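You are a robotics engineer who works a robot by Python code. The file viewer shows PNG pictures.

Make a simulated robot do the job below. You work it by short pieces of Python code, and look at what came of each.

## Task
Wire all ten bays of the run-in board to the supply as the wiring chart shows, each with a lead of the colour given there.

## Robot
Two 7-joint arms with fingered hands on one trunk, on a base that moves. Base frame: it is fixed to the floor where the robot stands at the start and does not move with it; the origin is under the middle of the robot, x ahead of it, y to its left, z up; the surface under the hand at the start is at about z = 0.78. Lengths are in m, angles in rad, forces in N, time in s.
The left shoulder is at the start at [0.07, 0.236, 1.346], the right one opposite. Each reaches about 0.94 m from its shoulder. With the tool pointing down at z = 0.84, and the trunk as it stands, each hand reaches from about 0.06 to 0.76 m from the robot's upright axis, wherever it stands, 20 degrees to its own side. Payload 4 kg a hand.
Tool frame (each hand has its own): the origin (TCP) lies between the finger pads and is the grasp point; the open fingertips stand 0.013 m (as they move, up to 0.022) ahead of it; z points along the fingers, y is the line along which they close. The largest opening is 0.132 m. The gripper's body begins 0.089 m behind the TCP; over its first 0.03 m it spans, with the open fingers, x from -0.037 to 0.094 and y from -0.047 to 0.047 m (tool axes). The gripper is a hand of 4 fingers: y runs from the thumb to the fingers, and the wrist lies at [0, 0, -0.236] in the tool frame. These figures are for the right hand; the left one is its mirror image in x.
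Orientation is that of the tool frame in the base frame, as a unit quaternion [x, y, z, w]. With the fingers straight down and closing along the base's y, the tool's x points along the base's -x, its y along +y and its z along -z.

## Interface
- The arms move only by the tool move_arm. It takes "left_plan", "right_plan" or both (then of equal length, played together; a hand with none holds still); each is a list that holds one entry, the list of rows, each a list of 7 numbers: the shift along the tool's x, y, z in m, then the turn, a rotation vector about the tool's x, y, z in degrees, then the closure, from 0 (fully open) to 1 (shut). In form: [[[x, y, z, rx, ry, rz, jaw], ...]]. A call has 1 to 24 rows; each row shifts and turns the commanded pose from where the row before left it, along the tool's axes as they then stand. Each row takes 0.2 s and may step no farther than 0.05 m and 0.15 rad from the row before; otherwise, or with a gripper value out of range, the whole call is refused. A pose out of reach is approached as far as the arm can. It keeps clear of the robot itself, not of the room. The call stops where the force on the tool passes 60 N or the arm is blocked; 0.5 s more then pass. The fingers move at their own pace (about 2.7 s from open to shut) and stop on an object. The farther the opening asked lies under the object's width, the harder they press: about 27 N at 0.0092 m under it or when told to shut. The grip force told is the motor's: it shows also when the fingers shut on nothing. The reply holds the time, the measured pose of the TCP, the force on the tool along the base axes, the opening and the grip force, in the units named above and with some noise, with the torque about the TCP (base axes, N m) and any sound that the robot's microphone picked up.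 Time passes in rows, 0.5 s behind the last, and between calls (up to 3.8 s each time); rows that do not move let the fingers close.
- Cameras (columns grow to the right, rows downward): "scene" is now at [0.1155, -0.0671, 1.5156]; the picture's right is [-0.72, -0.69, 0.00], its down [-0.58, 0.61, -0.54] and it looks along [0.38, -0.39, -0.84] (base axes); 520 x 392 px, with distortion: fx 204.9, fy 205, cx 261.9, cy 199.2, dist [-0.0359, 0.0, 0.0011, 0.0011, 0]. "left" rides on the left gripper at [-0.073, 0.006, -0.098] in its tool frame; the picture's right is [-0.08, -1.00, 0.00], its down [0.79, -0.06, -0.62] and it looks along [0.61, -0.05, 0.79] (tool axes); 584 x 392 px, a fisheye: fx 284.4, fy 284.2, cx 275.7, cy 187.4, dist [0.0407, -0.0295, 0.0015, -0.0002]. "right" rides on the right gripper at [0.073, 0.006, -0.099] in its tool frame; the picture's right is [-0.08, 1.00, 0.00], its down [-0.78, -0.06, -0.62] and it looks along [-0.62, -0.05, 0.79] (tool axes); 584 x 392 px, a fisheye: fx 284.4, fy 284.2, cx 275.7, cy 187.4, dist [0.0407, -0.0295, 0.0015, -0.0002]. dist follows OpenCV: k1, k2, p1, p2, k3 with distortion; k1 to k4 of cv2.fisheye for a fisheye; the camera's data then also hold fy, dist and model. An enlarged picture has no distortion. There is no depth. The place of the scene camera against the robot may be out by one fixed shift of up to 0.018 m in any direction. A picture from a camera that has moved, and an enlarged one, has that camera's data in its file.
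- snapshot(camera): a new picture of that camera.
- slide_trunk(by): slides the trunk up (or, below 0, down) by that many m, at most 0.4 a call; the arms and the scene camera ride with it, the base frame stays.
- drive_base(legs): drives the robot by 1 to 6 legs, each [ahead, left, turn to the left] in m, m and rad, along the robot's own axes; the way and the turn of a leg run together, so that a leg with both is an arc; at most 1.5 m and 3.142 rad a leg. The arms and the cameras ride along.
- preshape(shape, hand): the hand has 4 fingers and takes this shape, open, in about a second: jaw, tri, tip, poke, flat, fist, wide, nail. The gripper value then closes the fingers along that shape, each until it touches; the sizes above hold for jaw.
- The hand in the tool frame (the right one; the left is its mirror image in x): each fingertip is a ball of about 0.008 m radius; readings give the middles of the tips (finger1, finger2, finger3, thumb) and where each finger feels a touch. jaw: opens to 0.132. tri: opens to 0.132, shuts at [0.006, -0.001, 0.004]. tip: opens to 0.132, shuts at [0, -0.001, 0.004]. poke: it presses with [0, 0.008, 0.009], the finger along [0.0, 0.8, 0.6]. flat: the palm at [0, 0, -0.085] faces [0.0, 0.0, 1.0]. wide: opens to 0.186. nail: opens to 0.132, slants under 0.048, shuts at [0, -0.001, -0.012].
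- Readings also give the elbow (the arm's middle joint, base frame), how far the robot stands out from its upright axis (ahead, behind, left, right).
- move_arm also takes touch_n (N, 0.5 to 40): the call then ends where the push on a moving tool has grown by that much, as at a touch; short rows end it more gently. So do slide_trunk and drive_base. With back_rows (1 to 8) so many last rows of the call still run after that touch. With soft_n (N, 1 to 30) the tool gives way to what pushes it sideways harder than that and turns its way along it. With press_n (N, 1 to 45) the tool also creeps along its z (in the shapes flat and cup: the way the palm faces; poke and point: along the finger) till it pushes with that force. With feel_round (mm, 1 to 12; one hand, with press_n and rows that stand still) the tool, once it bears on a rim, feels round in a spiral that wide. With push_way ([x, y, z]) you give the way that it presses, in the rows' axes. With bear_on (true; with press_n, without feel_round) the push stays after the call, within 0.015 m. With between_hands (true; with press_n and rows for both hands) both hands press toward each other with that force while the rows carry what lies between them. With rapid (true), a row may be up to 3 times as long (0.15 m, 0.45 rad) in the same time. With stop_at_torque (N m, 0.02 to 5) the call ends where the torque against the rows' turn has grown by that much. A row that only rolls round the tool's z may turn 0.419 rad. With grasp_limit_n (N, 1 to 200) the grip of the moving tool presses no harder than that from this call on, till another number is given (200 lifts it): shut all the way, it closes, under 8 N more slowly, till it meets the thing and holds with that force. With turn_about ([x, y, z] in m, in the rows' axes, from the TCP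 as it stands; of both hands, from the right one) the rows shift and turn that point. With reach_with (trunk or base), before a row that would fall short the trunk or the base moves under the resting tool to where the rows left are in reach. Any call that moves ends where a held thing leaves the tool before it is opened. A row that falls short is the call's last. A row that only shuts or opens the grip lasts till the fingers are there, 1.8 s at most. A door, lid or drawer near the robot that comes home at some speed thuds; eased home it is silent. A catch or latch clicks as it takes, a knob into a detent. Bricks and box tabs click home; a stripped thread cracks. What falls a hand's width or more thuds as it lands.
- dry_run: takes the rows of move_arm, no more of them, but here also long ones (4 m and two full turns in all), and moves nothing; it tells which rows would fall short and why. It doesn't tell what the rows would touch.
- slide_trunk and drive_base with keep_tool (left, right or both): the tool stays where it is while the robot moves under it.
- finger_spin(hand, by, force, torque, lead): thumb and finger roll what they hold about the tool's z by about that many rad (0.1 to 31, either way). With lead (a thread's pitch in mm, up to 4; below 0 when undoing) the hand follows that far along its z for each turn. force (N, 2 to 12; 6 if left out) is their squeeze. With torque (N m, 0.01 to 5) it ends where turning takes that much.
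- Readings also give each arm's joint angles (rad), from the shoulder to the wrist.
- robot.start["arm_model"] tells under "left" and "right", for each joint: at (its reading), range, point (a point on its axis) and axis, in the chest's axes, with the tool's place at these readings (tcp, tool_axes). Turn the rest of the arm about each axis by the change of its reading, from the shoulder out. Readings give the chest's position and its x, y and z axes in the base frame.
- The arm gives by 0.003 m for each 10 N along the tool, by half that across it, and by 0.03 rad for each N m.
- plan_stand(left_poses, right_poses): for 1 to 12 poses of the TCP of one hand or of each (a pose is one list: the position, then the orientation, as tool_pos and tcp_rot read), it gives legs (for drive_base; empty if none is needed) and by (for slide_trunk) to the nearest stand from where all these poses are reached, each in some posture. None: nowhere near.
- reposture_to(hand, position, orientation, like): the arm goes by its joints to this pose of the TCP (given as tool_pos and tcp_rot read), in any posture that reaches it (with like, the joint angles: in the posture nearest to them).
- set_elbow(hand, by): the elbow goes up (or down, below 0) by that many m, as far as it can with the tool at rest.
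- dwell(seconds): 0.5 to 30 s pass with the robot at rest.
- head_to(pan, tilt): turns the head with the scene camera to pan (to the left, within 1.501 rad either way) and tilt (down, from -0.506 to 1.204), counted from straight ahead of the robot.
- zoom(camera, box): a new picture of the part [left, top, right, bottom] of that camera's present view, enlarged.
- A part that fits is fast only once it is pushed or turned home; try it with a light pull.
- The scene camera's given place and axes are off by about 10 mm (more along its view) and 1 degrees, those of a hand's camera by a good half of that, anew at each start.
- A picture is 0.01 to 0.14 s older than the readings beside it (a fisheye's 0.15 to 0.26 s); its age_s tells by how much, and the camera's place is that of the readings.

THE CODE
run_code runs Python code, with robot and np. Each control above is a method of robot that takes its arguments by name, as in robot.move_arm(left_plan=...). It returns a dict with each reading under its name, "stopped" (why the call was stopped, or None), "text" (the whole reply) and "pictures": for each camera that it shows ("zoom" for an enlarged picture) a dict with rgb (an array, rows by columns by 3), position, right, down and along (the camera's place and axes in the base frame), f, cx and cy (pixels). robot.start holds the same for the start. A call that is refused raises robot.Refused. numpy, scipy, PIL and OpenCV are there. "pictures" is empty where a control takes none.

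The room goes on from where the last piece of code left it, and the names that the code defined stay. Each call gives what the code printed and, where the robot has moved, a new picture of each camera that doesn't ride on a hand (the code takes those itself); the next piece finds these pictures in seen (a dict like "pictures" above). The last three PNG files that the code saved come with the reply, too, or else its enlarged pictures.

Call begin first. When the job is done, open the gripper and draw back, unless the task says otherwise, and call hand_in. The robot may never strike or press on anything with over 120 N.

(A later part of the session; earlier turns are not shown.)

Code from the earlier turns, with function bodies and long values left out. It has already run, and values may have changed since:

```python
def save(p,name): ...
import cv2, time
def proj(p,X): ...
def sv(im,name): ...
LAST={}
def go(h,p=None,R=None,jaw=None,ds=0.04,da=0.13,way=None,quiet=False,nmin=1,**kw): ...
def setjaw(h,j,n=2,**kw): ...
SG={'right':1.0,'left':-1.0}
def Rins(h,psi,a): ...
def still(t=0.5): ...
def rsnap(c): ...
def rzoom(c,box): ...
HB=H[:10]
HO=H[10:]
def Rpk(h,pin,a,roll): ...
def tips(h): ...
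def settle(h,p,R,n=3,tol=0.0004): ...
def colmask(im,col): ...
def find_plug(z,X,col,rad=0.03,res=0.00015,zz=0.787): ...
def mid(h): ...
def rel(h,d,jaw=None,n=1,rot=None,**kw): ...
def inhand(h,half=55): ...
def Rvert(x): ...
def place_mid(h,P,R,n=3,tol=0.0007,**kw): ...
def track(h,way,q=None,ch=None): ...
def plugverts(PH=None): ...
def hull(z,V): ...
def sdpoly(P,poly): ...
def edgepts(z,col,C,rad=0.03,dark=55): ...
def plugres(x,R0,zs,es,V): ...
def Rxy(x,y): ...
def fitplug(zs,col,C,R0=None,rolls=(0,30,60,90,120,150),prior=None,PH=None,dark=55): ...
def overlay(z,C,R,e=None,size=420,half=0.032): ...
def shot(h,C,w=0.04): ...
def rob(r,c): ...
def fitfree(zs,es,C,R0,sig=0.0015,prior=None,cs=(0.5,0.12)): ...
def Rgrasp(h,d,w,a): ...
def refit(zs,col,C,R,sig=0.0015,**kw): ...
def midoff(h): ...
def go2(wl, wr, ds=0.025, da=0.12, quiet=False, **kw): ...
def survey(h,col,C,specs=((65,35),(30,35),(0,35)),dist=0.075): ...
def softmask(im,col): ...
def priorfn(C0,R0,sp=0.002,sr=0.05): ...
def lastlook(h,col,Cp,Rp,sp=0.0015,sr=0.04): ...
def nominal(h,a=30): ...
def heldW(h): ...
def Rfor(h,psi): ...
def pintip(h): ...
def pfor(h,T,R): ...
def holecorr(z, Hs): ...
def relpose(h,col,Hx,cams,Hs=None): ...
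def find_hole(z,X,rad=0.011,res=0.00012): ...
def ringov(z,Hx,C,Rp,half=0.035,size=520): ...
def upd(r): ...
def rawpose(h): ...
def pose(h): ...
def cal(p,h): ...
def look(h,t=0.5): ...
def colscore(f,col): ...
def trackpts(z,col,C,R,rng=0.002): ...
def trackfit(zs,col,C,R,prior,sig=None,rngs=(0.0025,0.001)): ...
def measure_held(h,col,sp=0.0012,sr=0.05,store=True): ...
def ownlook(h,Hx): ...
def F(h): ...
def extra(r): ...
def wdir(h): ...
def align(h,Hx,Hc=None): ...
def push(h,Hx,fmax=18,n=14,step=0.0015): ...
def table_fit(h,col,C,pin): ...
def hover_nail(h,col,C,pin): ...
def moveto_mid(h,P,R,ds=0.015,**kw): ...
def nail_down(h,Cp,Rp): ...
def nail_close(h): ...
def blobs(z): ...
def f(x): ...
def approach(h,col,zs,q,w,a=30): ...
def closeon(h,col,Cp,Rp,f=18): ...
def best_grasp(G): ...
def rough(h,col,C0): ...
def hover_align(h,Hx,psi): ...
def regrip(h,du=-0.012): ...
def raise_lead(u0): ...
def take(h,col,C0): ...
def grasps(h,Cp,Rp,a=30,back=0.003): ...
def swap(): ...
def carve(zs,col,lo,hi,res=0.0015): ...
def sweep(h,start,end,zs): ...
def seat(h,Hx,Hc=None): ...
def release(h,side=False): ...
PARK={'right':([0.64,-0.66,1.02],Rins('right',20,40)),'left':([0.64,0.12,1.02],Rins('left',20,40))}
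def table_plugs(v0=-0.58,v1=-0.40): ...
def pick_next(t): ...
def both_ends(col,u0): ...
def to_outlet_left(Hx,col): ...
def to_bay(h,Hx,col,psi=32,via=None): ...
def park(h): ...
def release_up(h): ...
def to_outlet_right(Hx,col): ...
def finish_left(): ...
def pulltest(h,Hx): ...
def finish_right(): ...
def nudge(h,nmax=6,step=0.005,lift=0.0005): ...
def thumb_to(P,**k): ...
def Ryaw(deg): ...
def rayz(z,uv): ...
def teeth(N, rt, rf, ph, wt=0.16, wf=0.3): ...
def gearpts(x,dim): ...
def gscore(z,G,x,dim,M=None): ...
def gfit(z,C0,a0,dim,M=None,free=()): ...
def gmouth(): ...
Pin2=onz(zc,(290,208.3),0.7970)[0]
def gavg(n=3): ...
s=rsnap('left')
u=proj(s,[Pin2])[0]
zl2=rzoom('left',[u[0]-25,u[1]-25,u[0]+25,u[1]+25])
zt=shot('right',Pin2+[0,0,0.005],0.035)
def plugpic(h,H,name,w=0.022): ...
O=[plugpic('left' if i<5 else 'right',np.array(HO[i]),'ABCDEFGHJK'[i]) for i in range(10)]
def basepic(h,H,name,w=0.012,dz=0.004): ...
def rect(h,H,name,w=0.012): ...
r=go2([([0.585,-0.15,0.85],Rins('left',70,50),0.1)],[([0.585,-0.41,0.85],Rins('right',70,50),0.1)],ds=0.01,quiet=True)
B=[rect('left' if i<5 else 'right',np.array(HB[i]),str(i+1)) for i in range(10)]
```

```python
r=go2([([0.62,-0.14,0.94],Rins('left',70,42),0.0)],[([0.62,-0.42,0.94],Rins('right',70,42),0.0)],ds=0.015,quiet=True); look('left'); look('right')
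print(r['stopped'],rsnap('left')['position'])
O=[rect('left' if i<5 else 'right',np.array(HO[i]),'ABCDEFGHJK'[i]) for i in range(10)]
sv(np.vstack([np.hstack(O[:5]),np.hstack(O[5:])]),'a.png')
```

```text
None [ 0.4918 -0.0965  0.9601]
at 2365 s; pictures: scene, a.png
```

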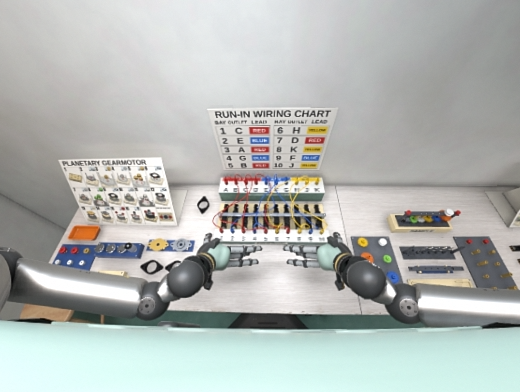

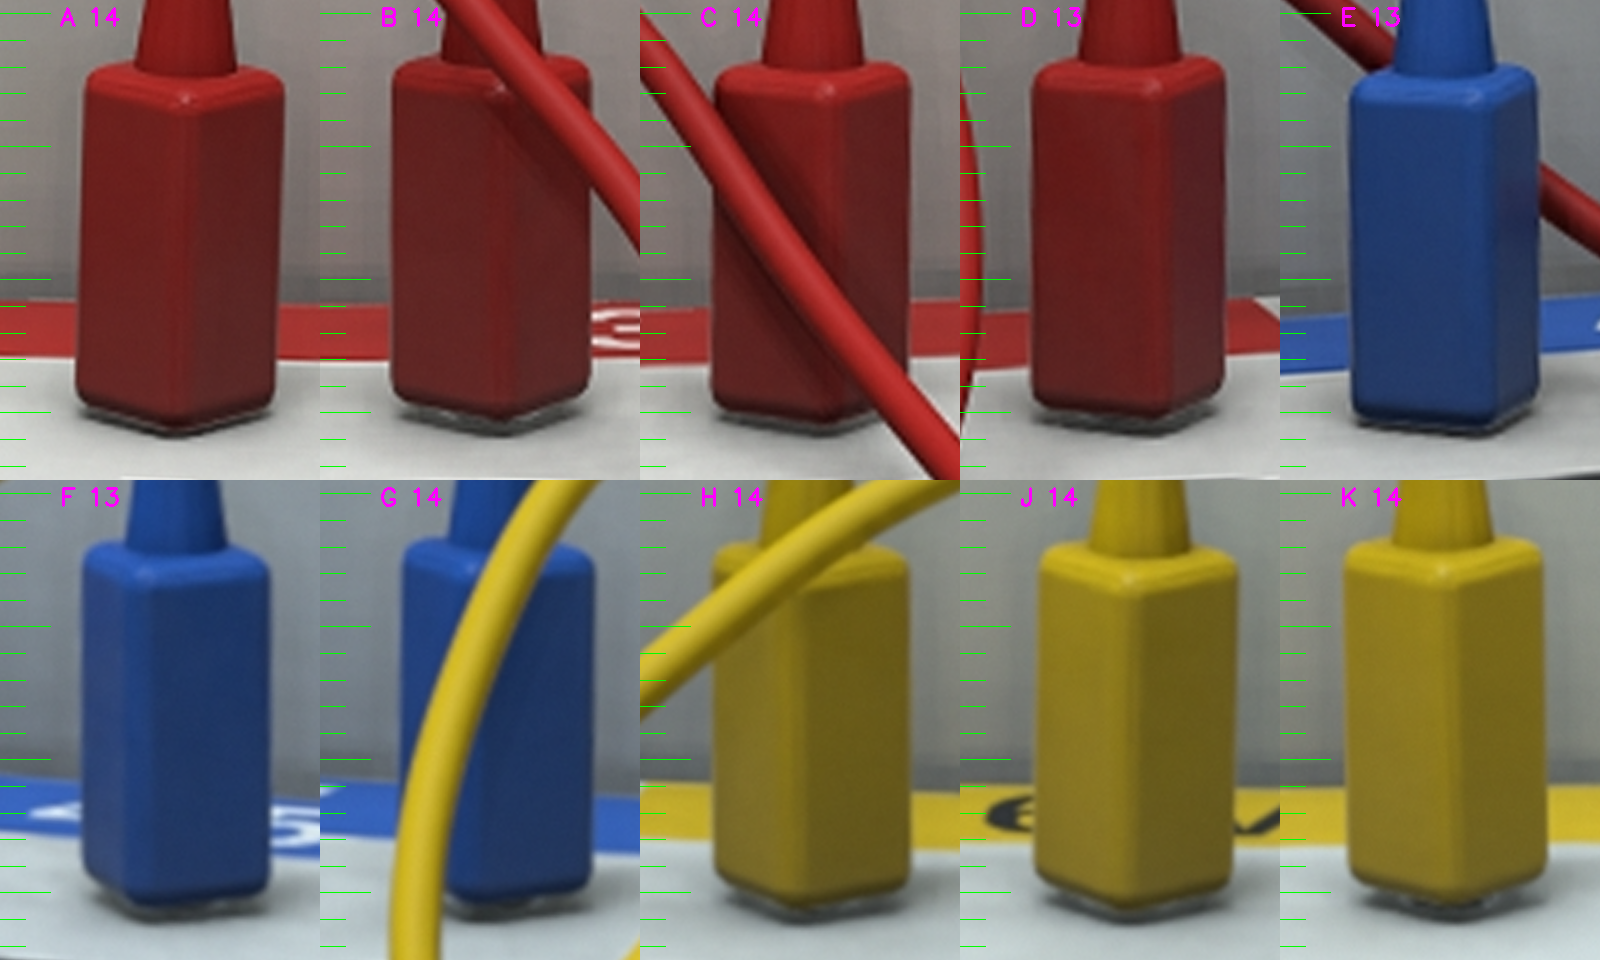

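```python
def near_plug(h,H,psi):
    H=np.array(H); R=Rins(h,psi,30); w=(-R[:,2])*[1,1,0]; w/=np.linalg.norm(w)
    p0=pose(h)[0]; top=H+[0,0,0.0165]
    mo=np.array([0,-0.0003,0.004]); p=top-R@mo
    hi=p+0.05*w+[-0.04,0,0.11]; hi[2]=max(hi[2],0.96)
    r=go(h,way=[([(p0[0]+hi[0])/2,(p0[1]+hi[1])/2,max(p0[2],hi[2])],R,0.82),(hi,R,0.82)],ds=0.03,quiet=True)
    if r['stopped']: return False
    r=go(h,way=[(p+0.035*w+[-0.01,0,0.065],R,None),(p+0.013*w+[0,0,0.022],R,None)],ds=0.012,touch_n=3,quiet=True)
    if r['stopped']: return False
    look(h); z1=shot(h,top,0.04)
    r=rel(h,top-mid(h),n=6,touch_n=3); look(h)
    if r['stopped']: print('touch',LAST[h+'_touch'],F(h).round(1))
    e=top-mid(h)
    if not r['stopped'] and np.linalg.norm(e)>0.0008: r=rel(h,e,n=2,touch_n=3); look(h)
    print('mid-top',((mid(h)-top)*1000).round(1),'F',F(h).round(1),LAST[h+'_touch'],'w',LAST[h+'_width'])
    z2=shot(h,top,0.04); sv(np.hstack([z1['rgb'],z2['rgb']]),'a.png'); return not r['stopped']
r=go2([([0.58,-0.10,1.0],Rins('left',35,35),0.55)],[([0.58,-0.50,1.0],Rins('right',35,35),0.55)],ds=0.03,quiet=True)
r=go('right',*PARK['right'],ds=0.035,quiet=True)
print(LAST['left_shape'],LAST['right_shape'],midoff('left'))
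ok=near_plug('left',HB[7],35); print(ok)
```

```text
tip tip [ 0.0001 -0.001   0.0048]
mid-top [-0.1 -0.5  0.5] F [0. 0. 0.] None w 0.0234
True
at 2381 s; pictures: scene, a.png
```

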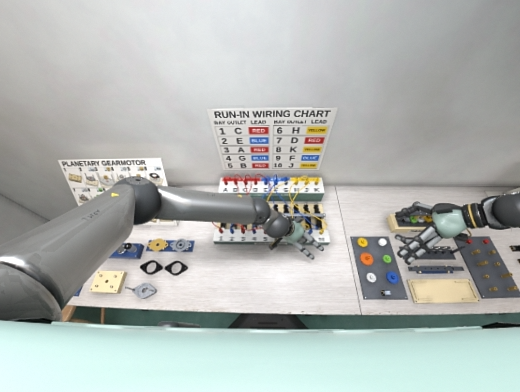

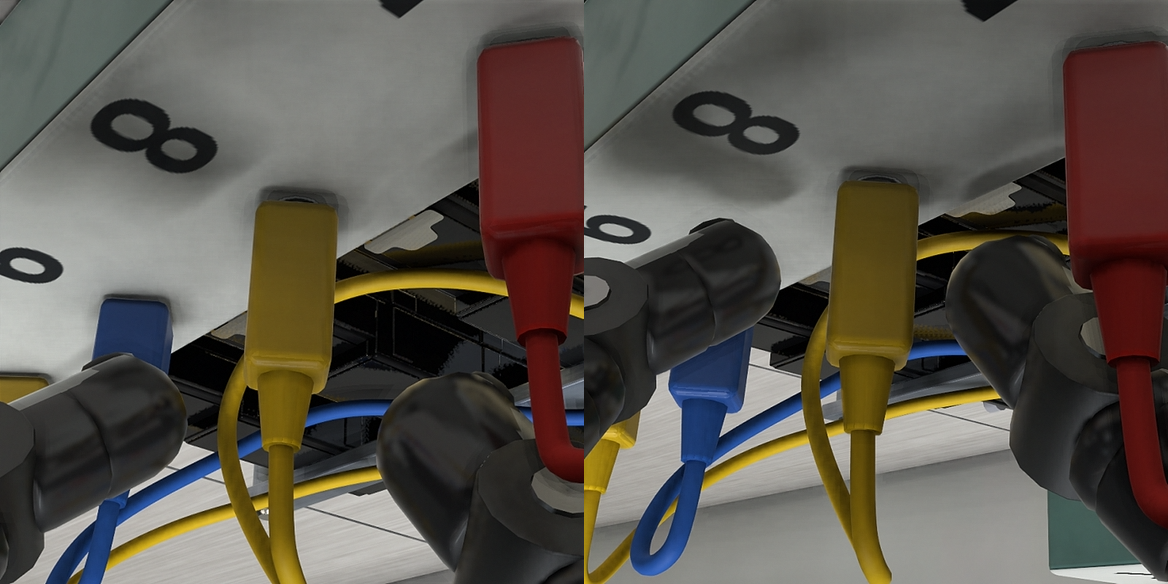

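```python
def press_home(h,H,fz=14.5,name='b.png'):
    H=np.array(H)
    r=setjaw(h,1.0,7,grasp_limit_n=10); r=setjaw(h,1.0,2,grasp_limit_n=27); look(h); f=F(h)
    print('w',LAST[h+'_width'],'g',LAST[h+'_finger_force'],'F',f.round(1),LAST[h+'_touch'])
    z1=shot(h,H+[0,0,0.008],0.025); log=[]; ok=False
    if 0.005<LAST[h+'_width']<0.0115 and np.hypot(f[0],f[1])<6:
        for i in range(16):
            st=0.003 if f[2]<6 else 0.0013
            r=rel(h,[0,0,-st]); ex=' '.join(extra(r)); r2=still(); rsnap(h); ex+=' '.join(extra(r2)); f=F(h)
            log.append('%.1f/%.1f%s'%((mid(h)-H)[2]*1000,f[2],ex))
            if f[2]>fz: ok=True; break
            if r['stopped'] or np.hypot(f[0],f[1])>7: break
        print('push',log,f.round(1))
        for i in range(8):
            if f[2]<4.5: break
            r=rel(h,[0,0,0.003 if f[2]>9 else 0.0015]); still(); f=F(h)
        print('rest',f.round(1),((mid(h)-H)*1000).round(1))
    z2=shot(h,H+[0,0,0.008],0.025); sv(np.hstack([z1['rgb'],z2['rgb']]),name); return ok
ok=press_home('left',HB[7]); print(ok)
```

```text
w 0.0089 g 26.8 F [ 0.1  0.3 -0. ] [None, [-0.0002, 0.0061, 0.0037], None, [0.0002, -0.0058, 0.0028]]
push ['16.6/3.3', '16.6/9.1', '14.4/9.3', '14.4/11.9', '14.5/14.1', '14.5/16.8'] [-0.3  2.3 16.8]
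rest [-0.8  1.2  4.2] [-1.1 -0.4 15.3]
True
at 2394 s; pictures: scene, b.png
```

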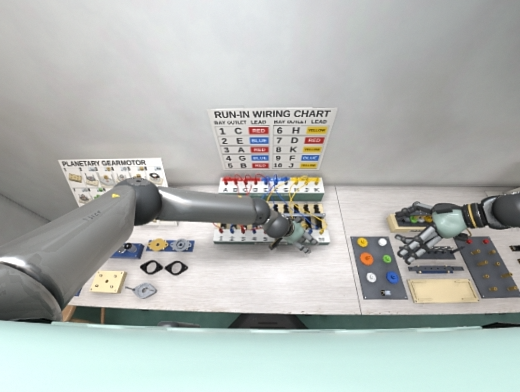

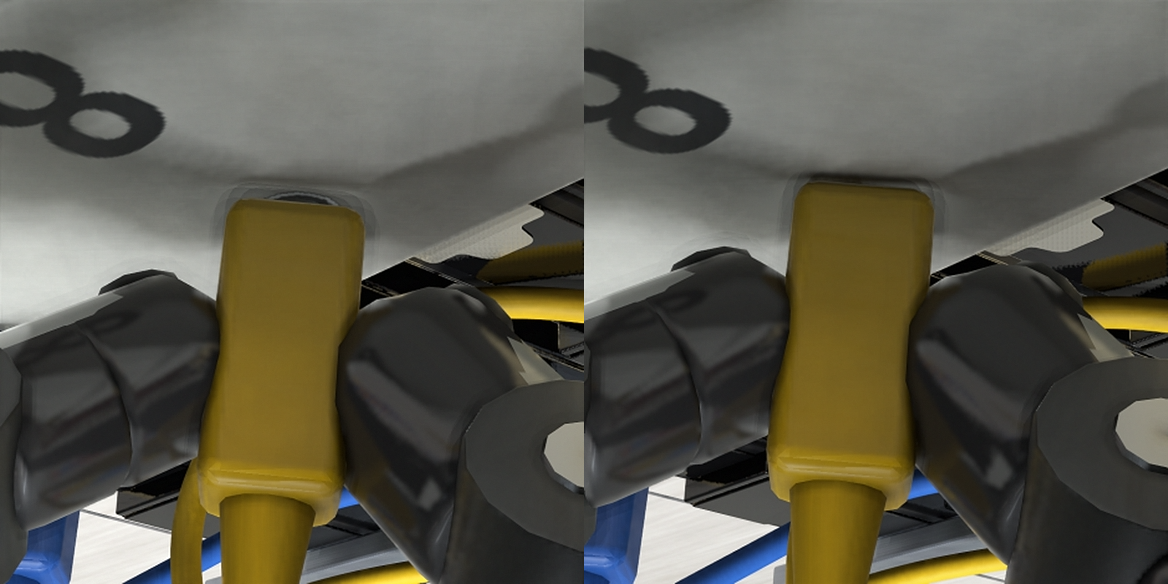

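```python
release_up('left')
ok=near_plug('left',HB[6],47); print(ok)
```

```text
touch None [-0.   0.4  3.5]
mid-top [-6.3  5.1 11.5] F [-0.   0.4  3.5] None w 0.0224
False
at 2411 s; pictures: scene, a.png
```

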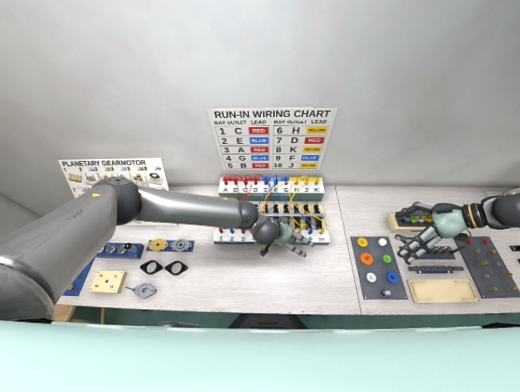

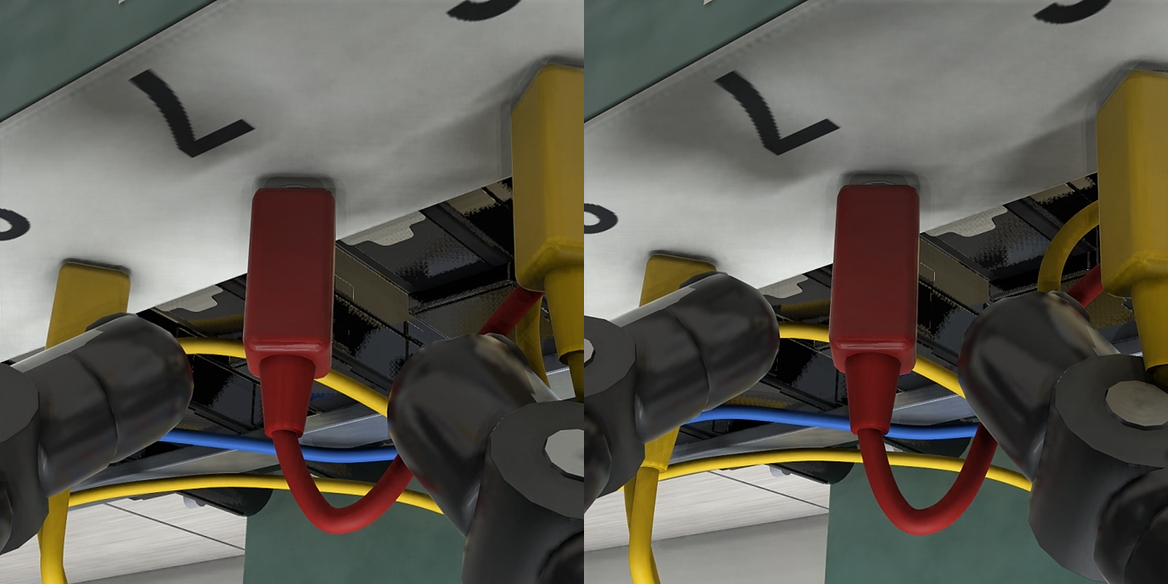

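```python
def back_up(h):
    w=wdir(h);p,R=pose(h)
    return go(h,way=[(p+0.013*w+[0,0,0.022],R,None),(p+0.03*w+[-0.01,0,0.06],R,None),(p+0.045*w+[-0.04,0,0.10],R,None)],ds=0.012,touch_n=4,quiet=True)
def park2(h):
    return go(h,way=[([0.60,pose(h)[0][1]-SG[h]*0.05,1.0],Rins(h,25,35),None),(*PARK[h],None)],ds=0.035,quiet=True)
print(SG,PARK['left'][0],PARK['right'][0])
back_up('left'); park2('left')
ok=near_plug('right',HB[6],33); print(ok)
```

```text
{'right': 1.0, 'left': -1.0} [0.64, 0.12, 1.02] [0.64, -0.66, 1.02]
mid-top [-1.   0.9 -0.8] F [ 0.5  0.1 -0.2] None w 0.0242
True
at 2434 s; pictures: scene, a.png
```

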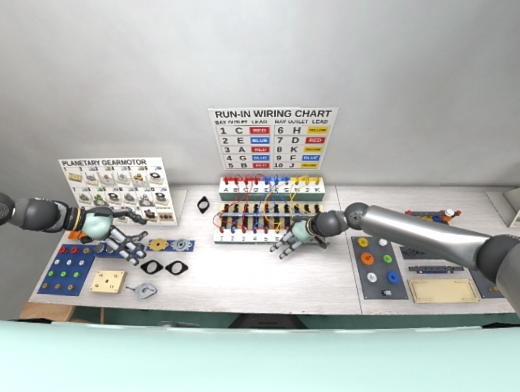

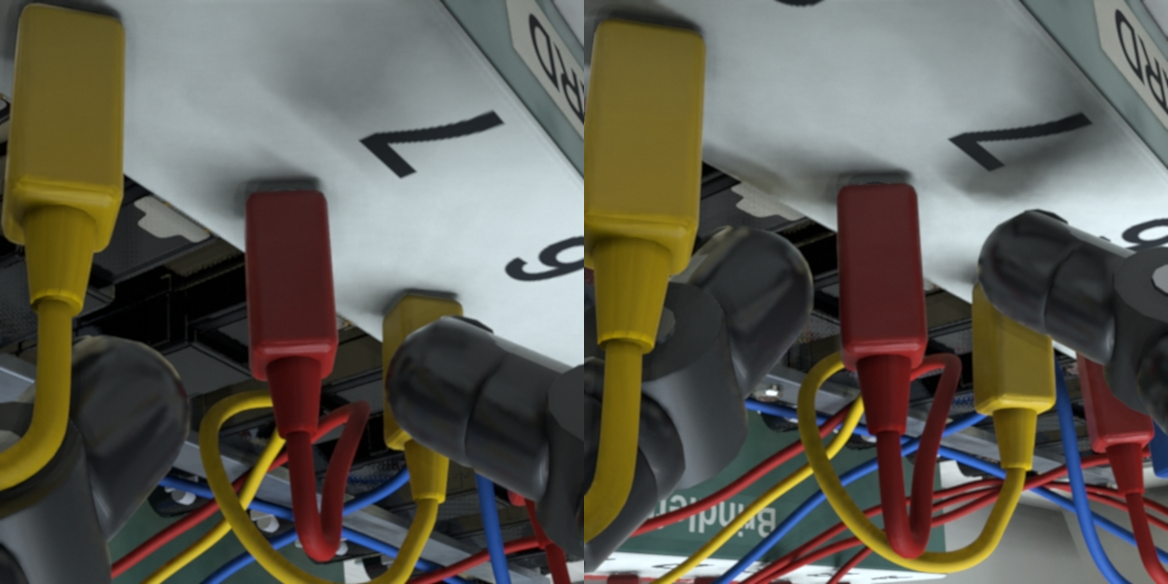

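```python
def recentre(h,H,tol=0.0006):
    look(h); e=np.array(H)+[0,0,0.0165]-mid(h)
    if np.linalg.norm(e)>tol: rel(h,e,n=2,touch_n=3)
recentre('right',HB[6])
ok=press_home('right',HB[6],fz=13.5); print(ok)
release_up('right')
if ok: ok=near_plug('right',HB[2],31); print(ok)
```

```text
w 0.008 g 27.0 F [0.2 0.7 0. ] [None, [0.0, 0.0055, 0.0034], None, [-0.0001, -0.0067, 0.0034]]
push ['16.8/2.8', '16.1/8.9', '15.0/8.9', '15.0/11.0', '14.7/14.5'] [-3.5 -0.1 14.5]
rest [-1.   1.   1.5] [ 0.1 -0.1 14.9]
True
mid-top [-0.5  0.8  0.6] F [ 0.2 -0.3  0.1] None w 0.0242
True
at 2465 s; pictures: scene, b.png, a.png
```

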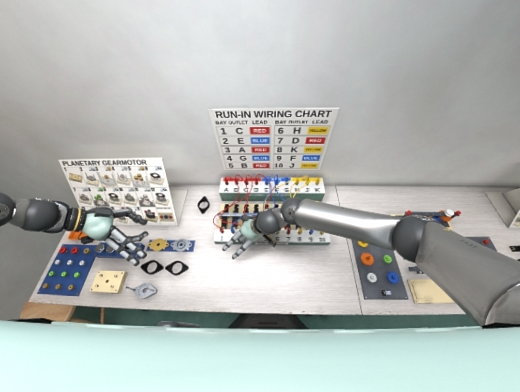

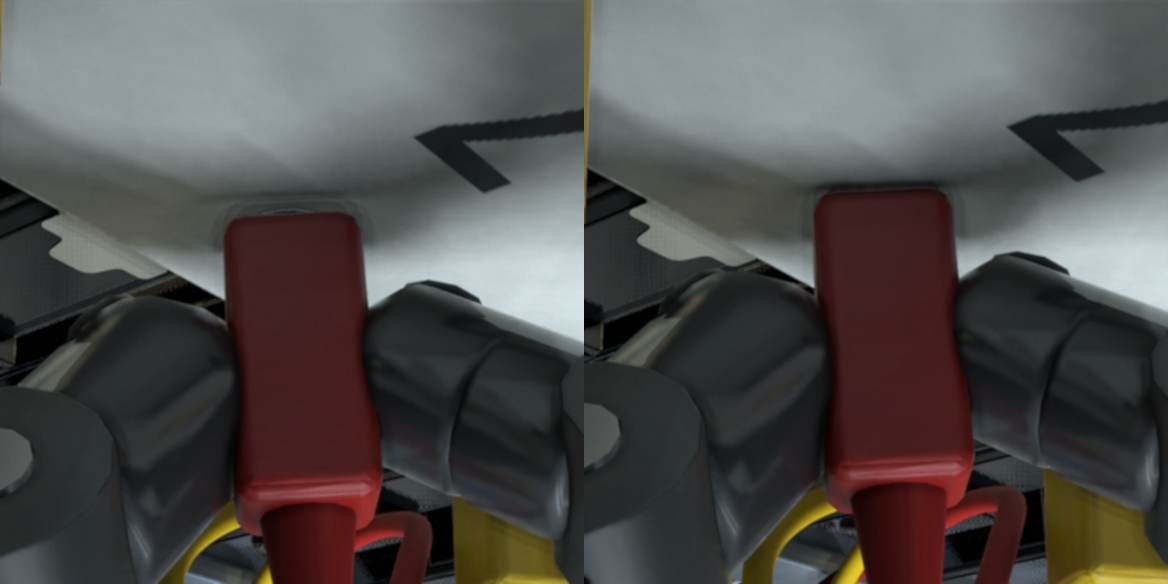

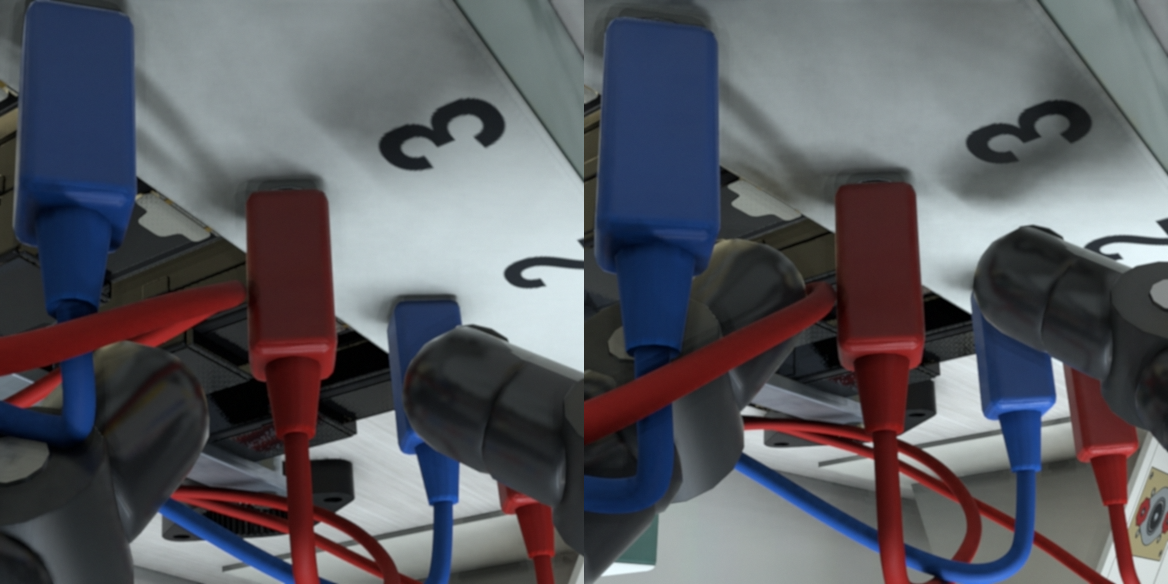

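```python
H=np.array(HB[2]); look('right'); e=H+[0,0,0.0195]-mid('right'); rel('right',e,n=2,touch_n=3)
r=setjaw('right',1.0,10,grasp_limit_n=3); look('right'); print(LAST['right_width'],LAST['right_finger_force'],LAST['right_touch'],F('right').round(1))
z1=shot('right',H+[0,0,0.016],0.03); z2=shot('left',H+[0,0,0.016],0.05); sv(np.hstack([z1['rgb'],z2['rgb']]),'a.png')
```

```text
0.0088 3.1 [None, [0.0006, 0.0068, 0.0051], None, None] [ 1.5 -1.   1.4]
at 2471 s; pictures: scene, a.png
```

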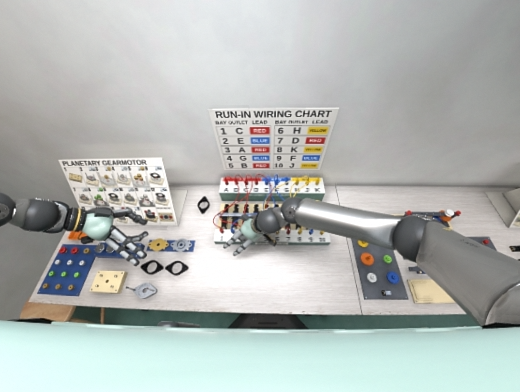

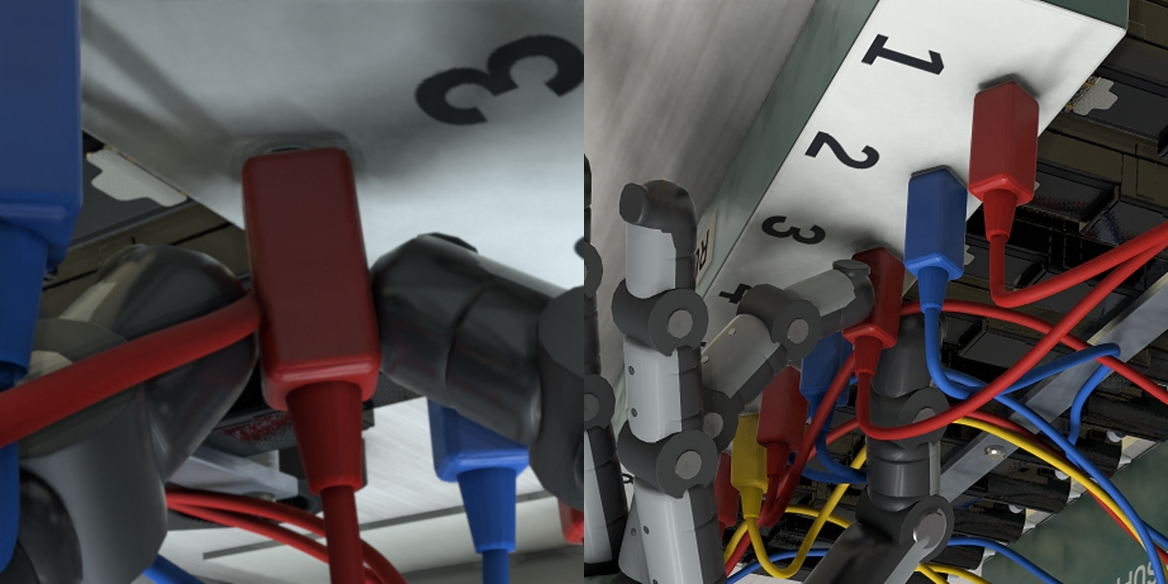

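```python
ok=press_home('right',HB[2],fz=13.5); print(ok)
release_up('right')
if ok: ok=near_plug('right',HB[0],29); print(ok)
```

```text
w 0.0073 g 26.8 F [ 1.6 -0.5  0.1] [None, [0.0006, 0.0069, 0.0044], None, [0.0005, -0.0058, 0.0042]]
push ['19.5/4.6', '19.4/10.0', '18.7/11.0', '18.6/12.3', '17.6/16.2'] [ 0.8 -2.8 16.2]
rest [ 2.1 -0.5  2. ] [-0.5  0.2 19.3]
True
mid-top [0.3 1.1 0.1] F [ 0.1 -0.   0.5] None w 0.0234
True
at 2500 s; pictures: scene, b.png, a.png
```

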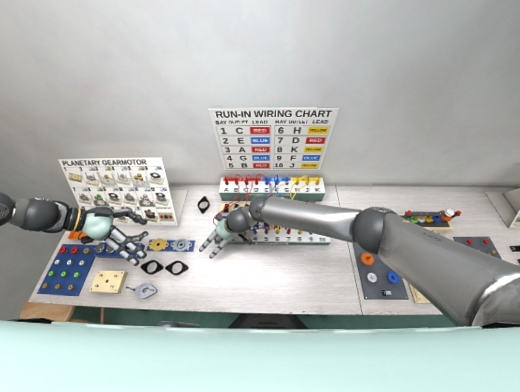

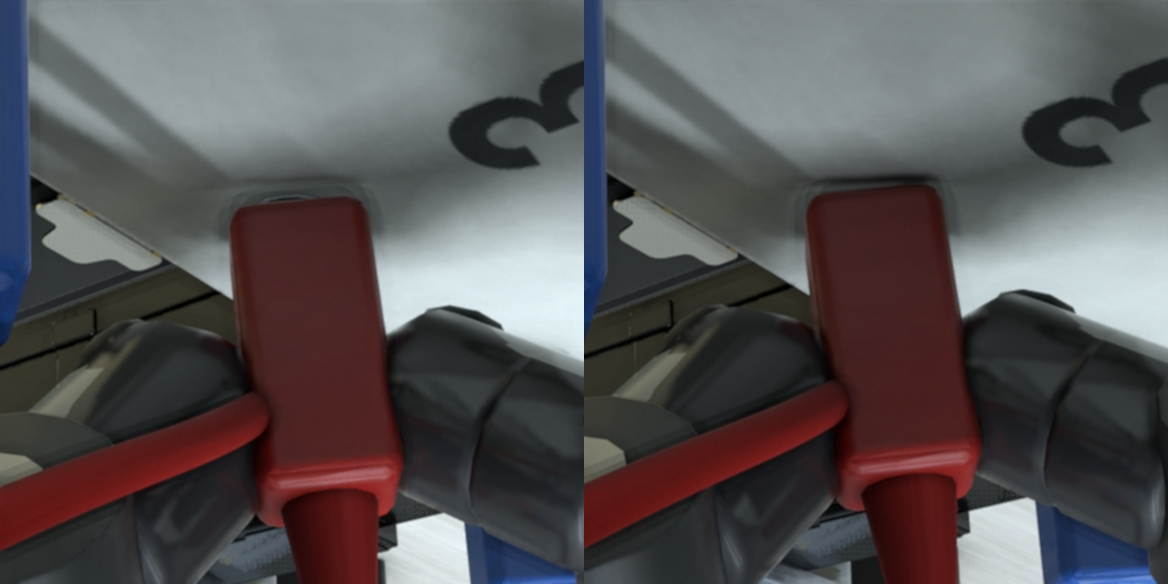

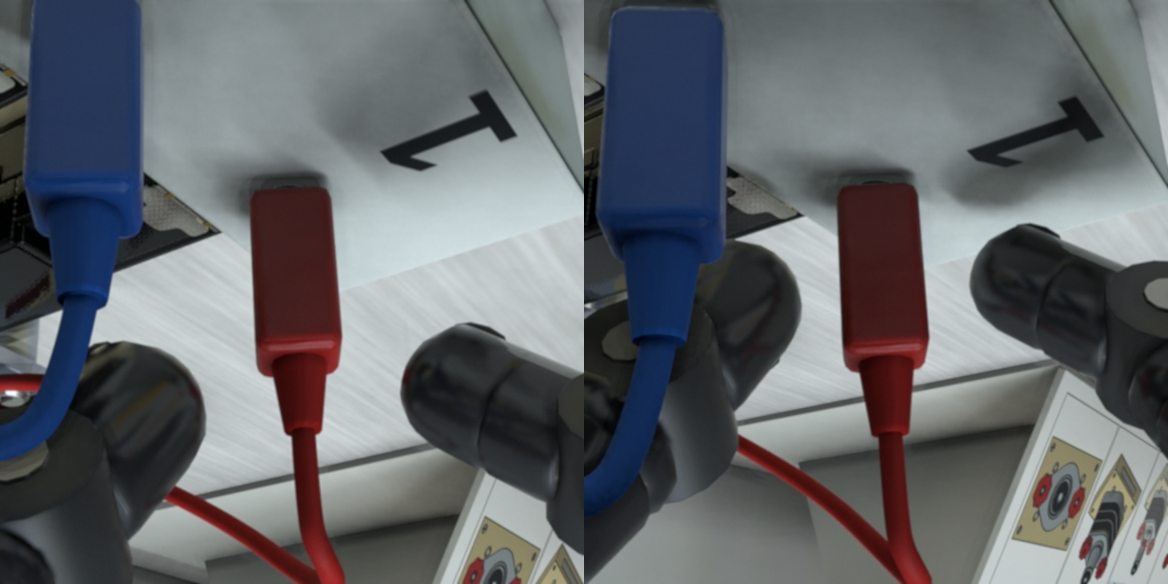

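```python
recentre('right',HB[0],0.0009)
ok=press_home('right',HB[0],fz=13.5); print(ok)
release_up('right'); park2('right')
if ok: ok=near_plug('left',HB[3],34); print(ok)
```

```text
w 0.0054 g 26.8 F [0.5 0.5 0.1] [None, [0.0005, 0.006, 0.0046], None, [0.0, -0.0059, 0.003]]
push ['15.7/2.8', '14.1/9.1', '13.8/9.7', '14.3/10.9', '13.8/13.5'] [ 0.1 -1.6 13.5]
rest [0.  0.4 4.1] [-0.6 -2.1 14.1]
True
mid-top [ 1.   0.8 -0.6] F [ 0.1  0.1 -0.3] None w 0.023
True
at 2537 s; pictures: scene, b.png, a.png
```

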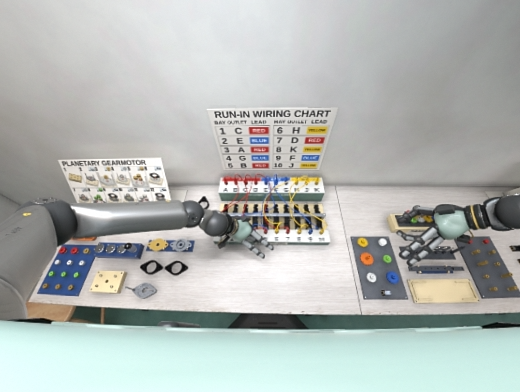

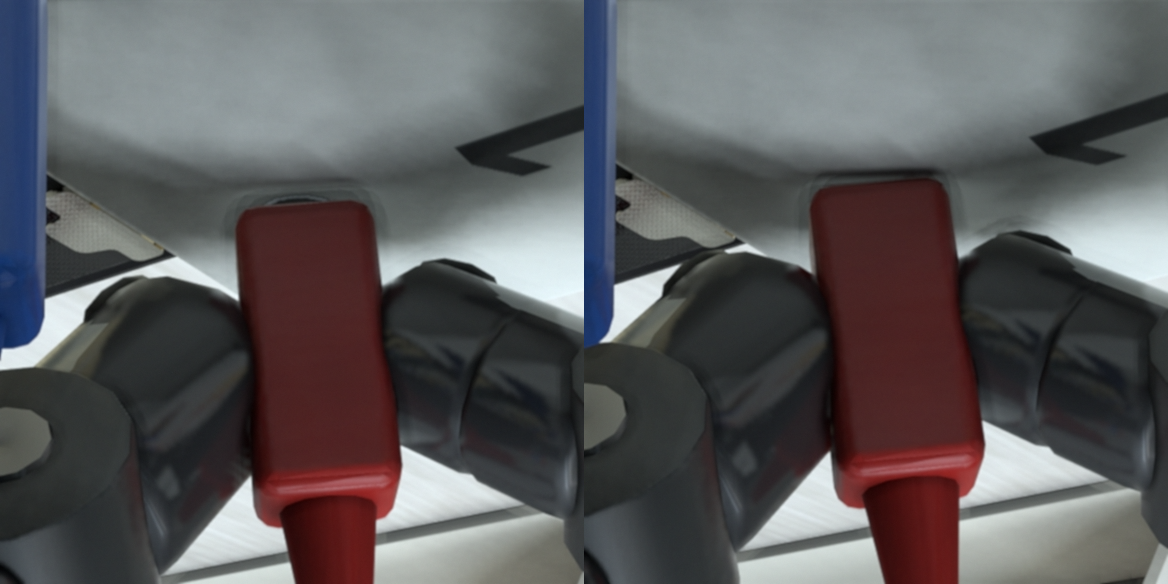

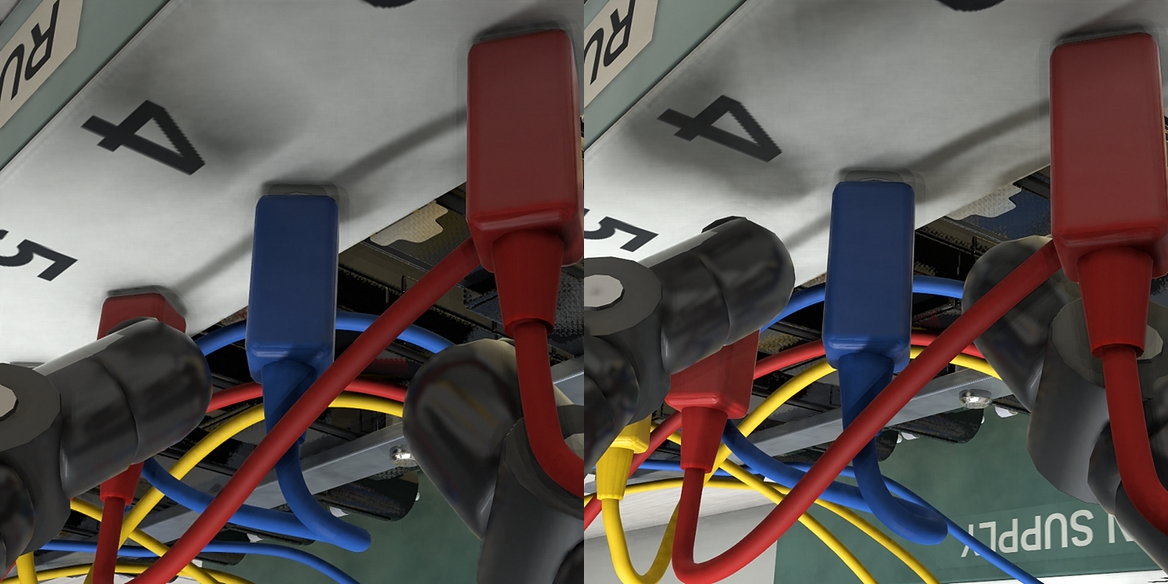

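```python
recentre('left',HB[3],0.0009)
ok=press_home('left',HB[3],fz=13.5); print(ok)
release_up('left'); look('left'); save(rsnap('left'),'c.png')
if ok: ok=near_plug('left',HO[1],40); print(ok)
```

```text
w 0.0089 g 26.6 F [-0.9 -2.  -0.2] [None, [0.0001, 0.0063, 0.0041], None, [-0.0001, -0.0062, 0.003]]
push ['18.3/2.6', '16.8/8.4', '15.2/10.3', '14.9/11.8', '14.9/13.4', '15.4/13.9'] [-1.4  0.3 13.9]
rest [ 0.3 -1.8  3.6] [-0.6  0.7 15.6]
True
touch None [-0.6  0.4  2.4]
mid-top [-3.4  4.7 11.8] F [-0.6  0.4  2.4] None w 0.0234
False
at 2569 s; pictures: scene, b.png, c.png, a.png
```

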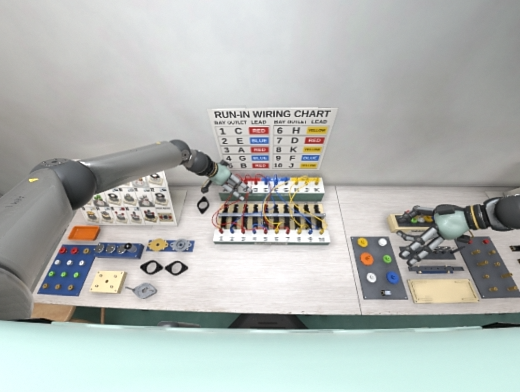

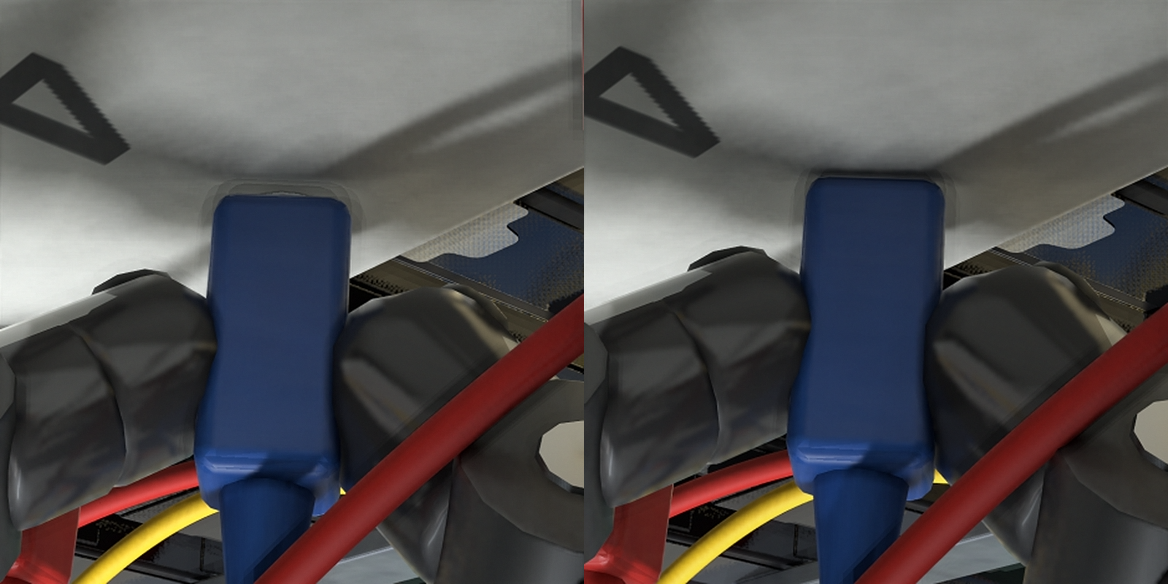

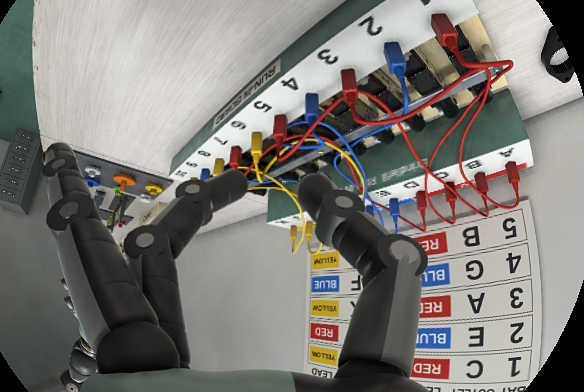

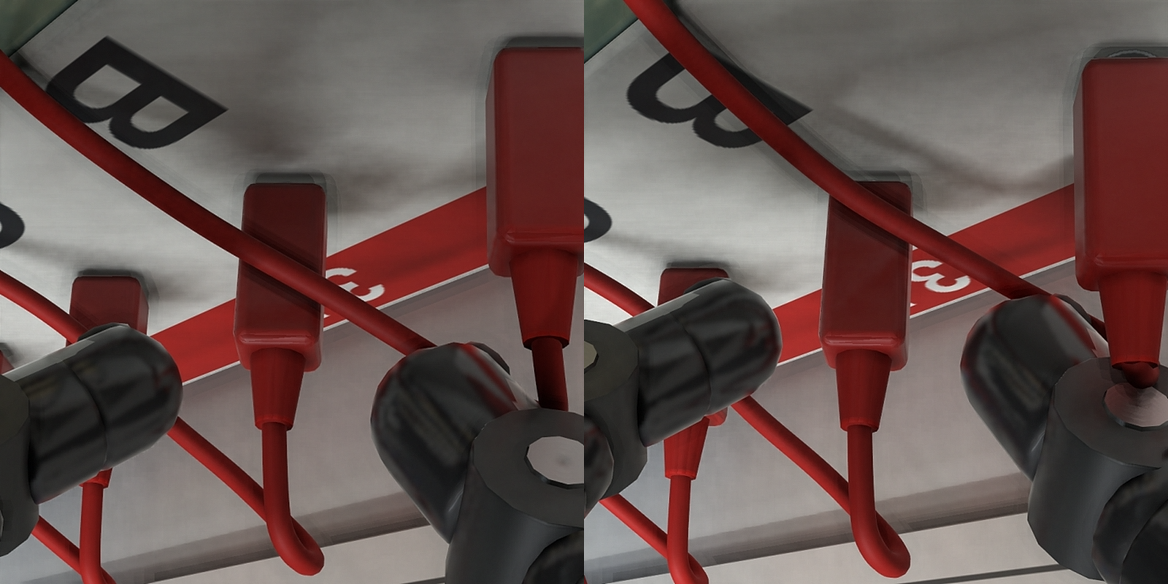

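```python
back_up('left')
r=go('left',way=[([0.70,-0.08,1.02],Rins('left',45,35),0.5),([0.62,-0.14,0.96],Rins('left',70,45),0.0)],ds=0.03,quiet=True)
r=go('right',way=[([0.60,-0.52,1.0],Rins('right',45,35),0.5),([0.62,-0.42,0.96],Rins('right',70,45),0.0)],ds=0.03,quiet=True)
r=go2([([0.63,-0.14,0.915],Rins('left',70,50),0.0)],[([0.63,-0.42,0.915],Rins('right',70,50),0.0)],ds=0.015,quiet=True); look('left'); look('right')
print(r['stopped'],rsnap('left')['position'])
O=[rect('left' if i<5 else 'right',np.array(HO[i]),'ABCDEFGHJK'[i]) for i in range(10)]
sv(np.vstack([np.hstack(O[:5]),np.hstack(O[5:])]),'b.png')
r=go2([([0.585,-0.14,0.90],Rins('left',70,50),0.0),([0.585,-0.13,0.85],Rins('left',70,50),0.0)],[([0.585,-0.42,0.90],Rins('right',70,50),0.0),([0.585,-0.43,0.85],Rins('right',70,50),0.0)],ds=0.015,quiet=True); look('left'); look('right')
B=[rect('left' if i<5 else 'right',np.array(HB[i]),str(i+1)) for i in range(10)]
sv(np.vstack([np.hstack(B[:5]),np.hstack(B[5:])]),'a.png')
```

```text
None [ 0.4998 -0.0975  0.9154]
at 2585 s; pictures: scene, b.png, a.png
```

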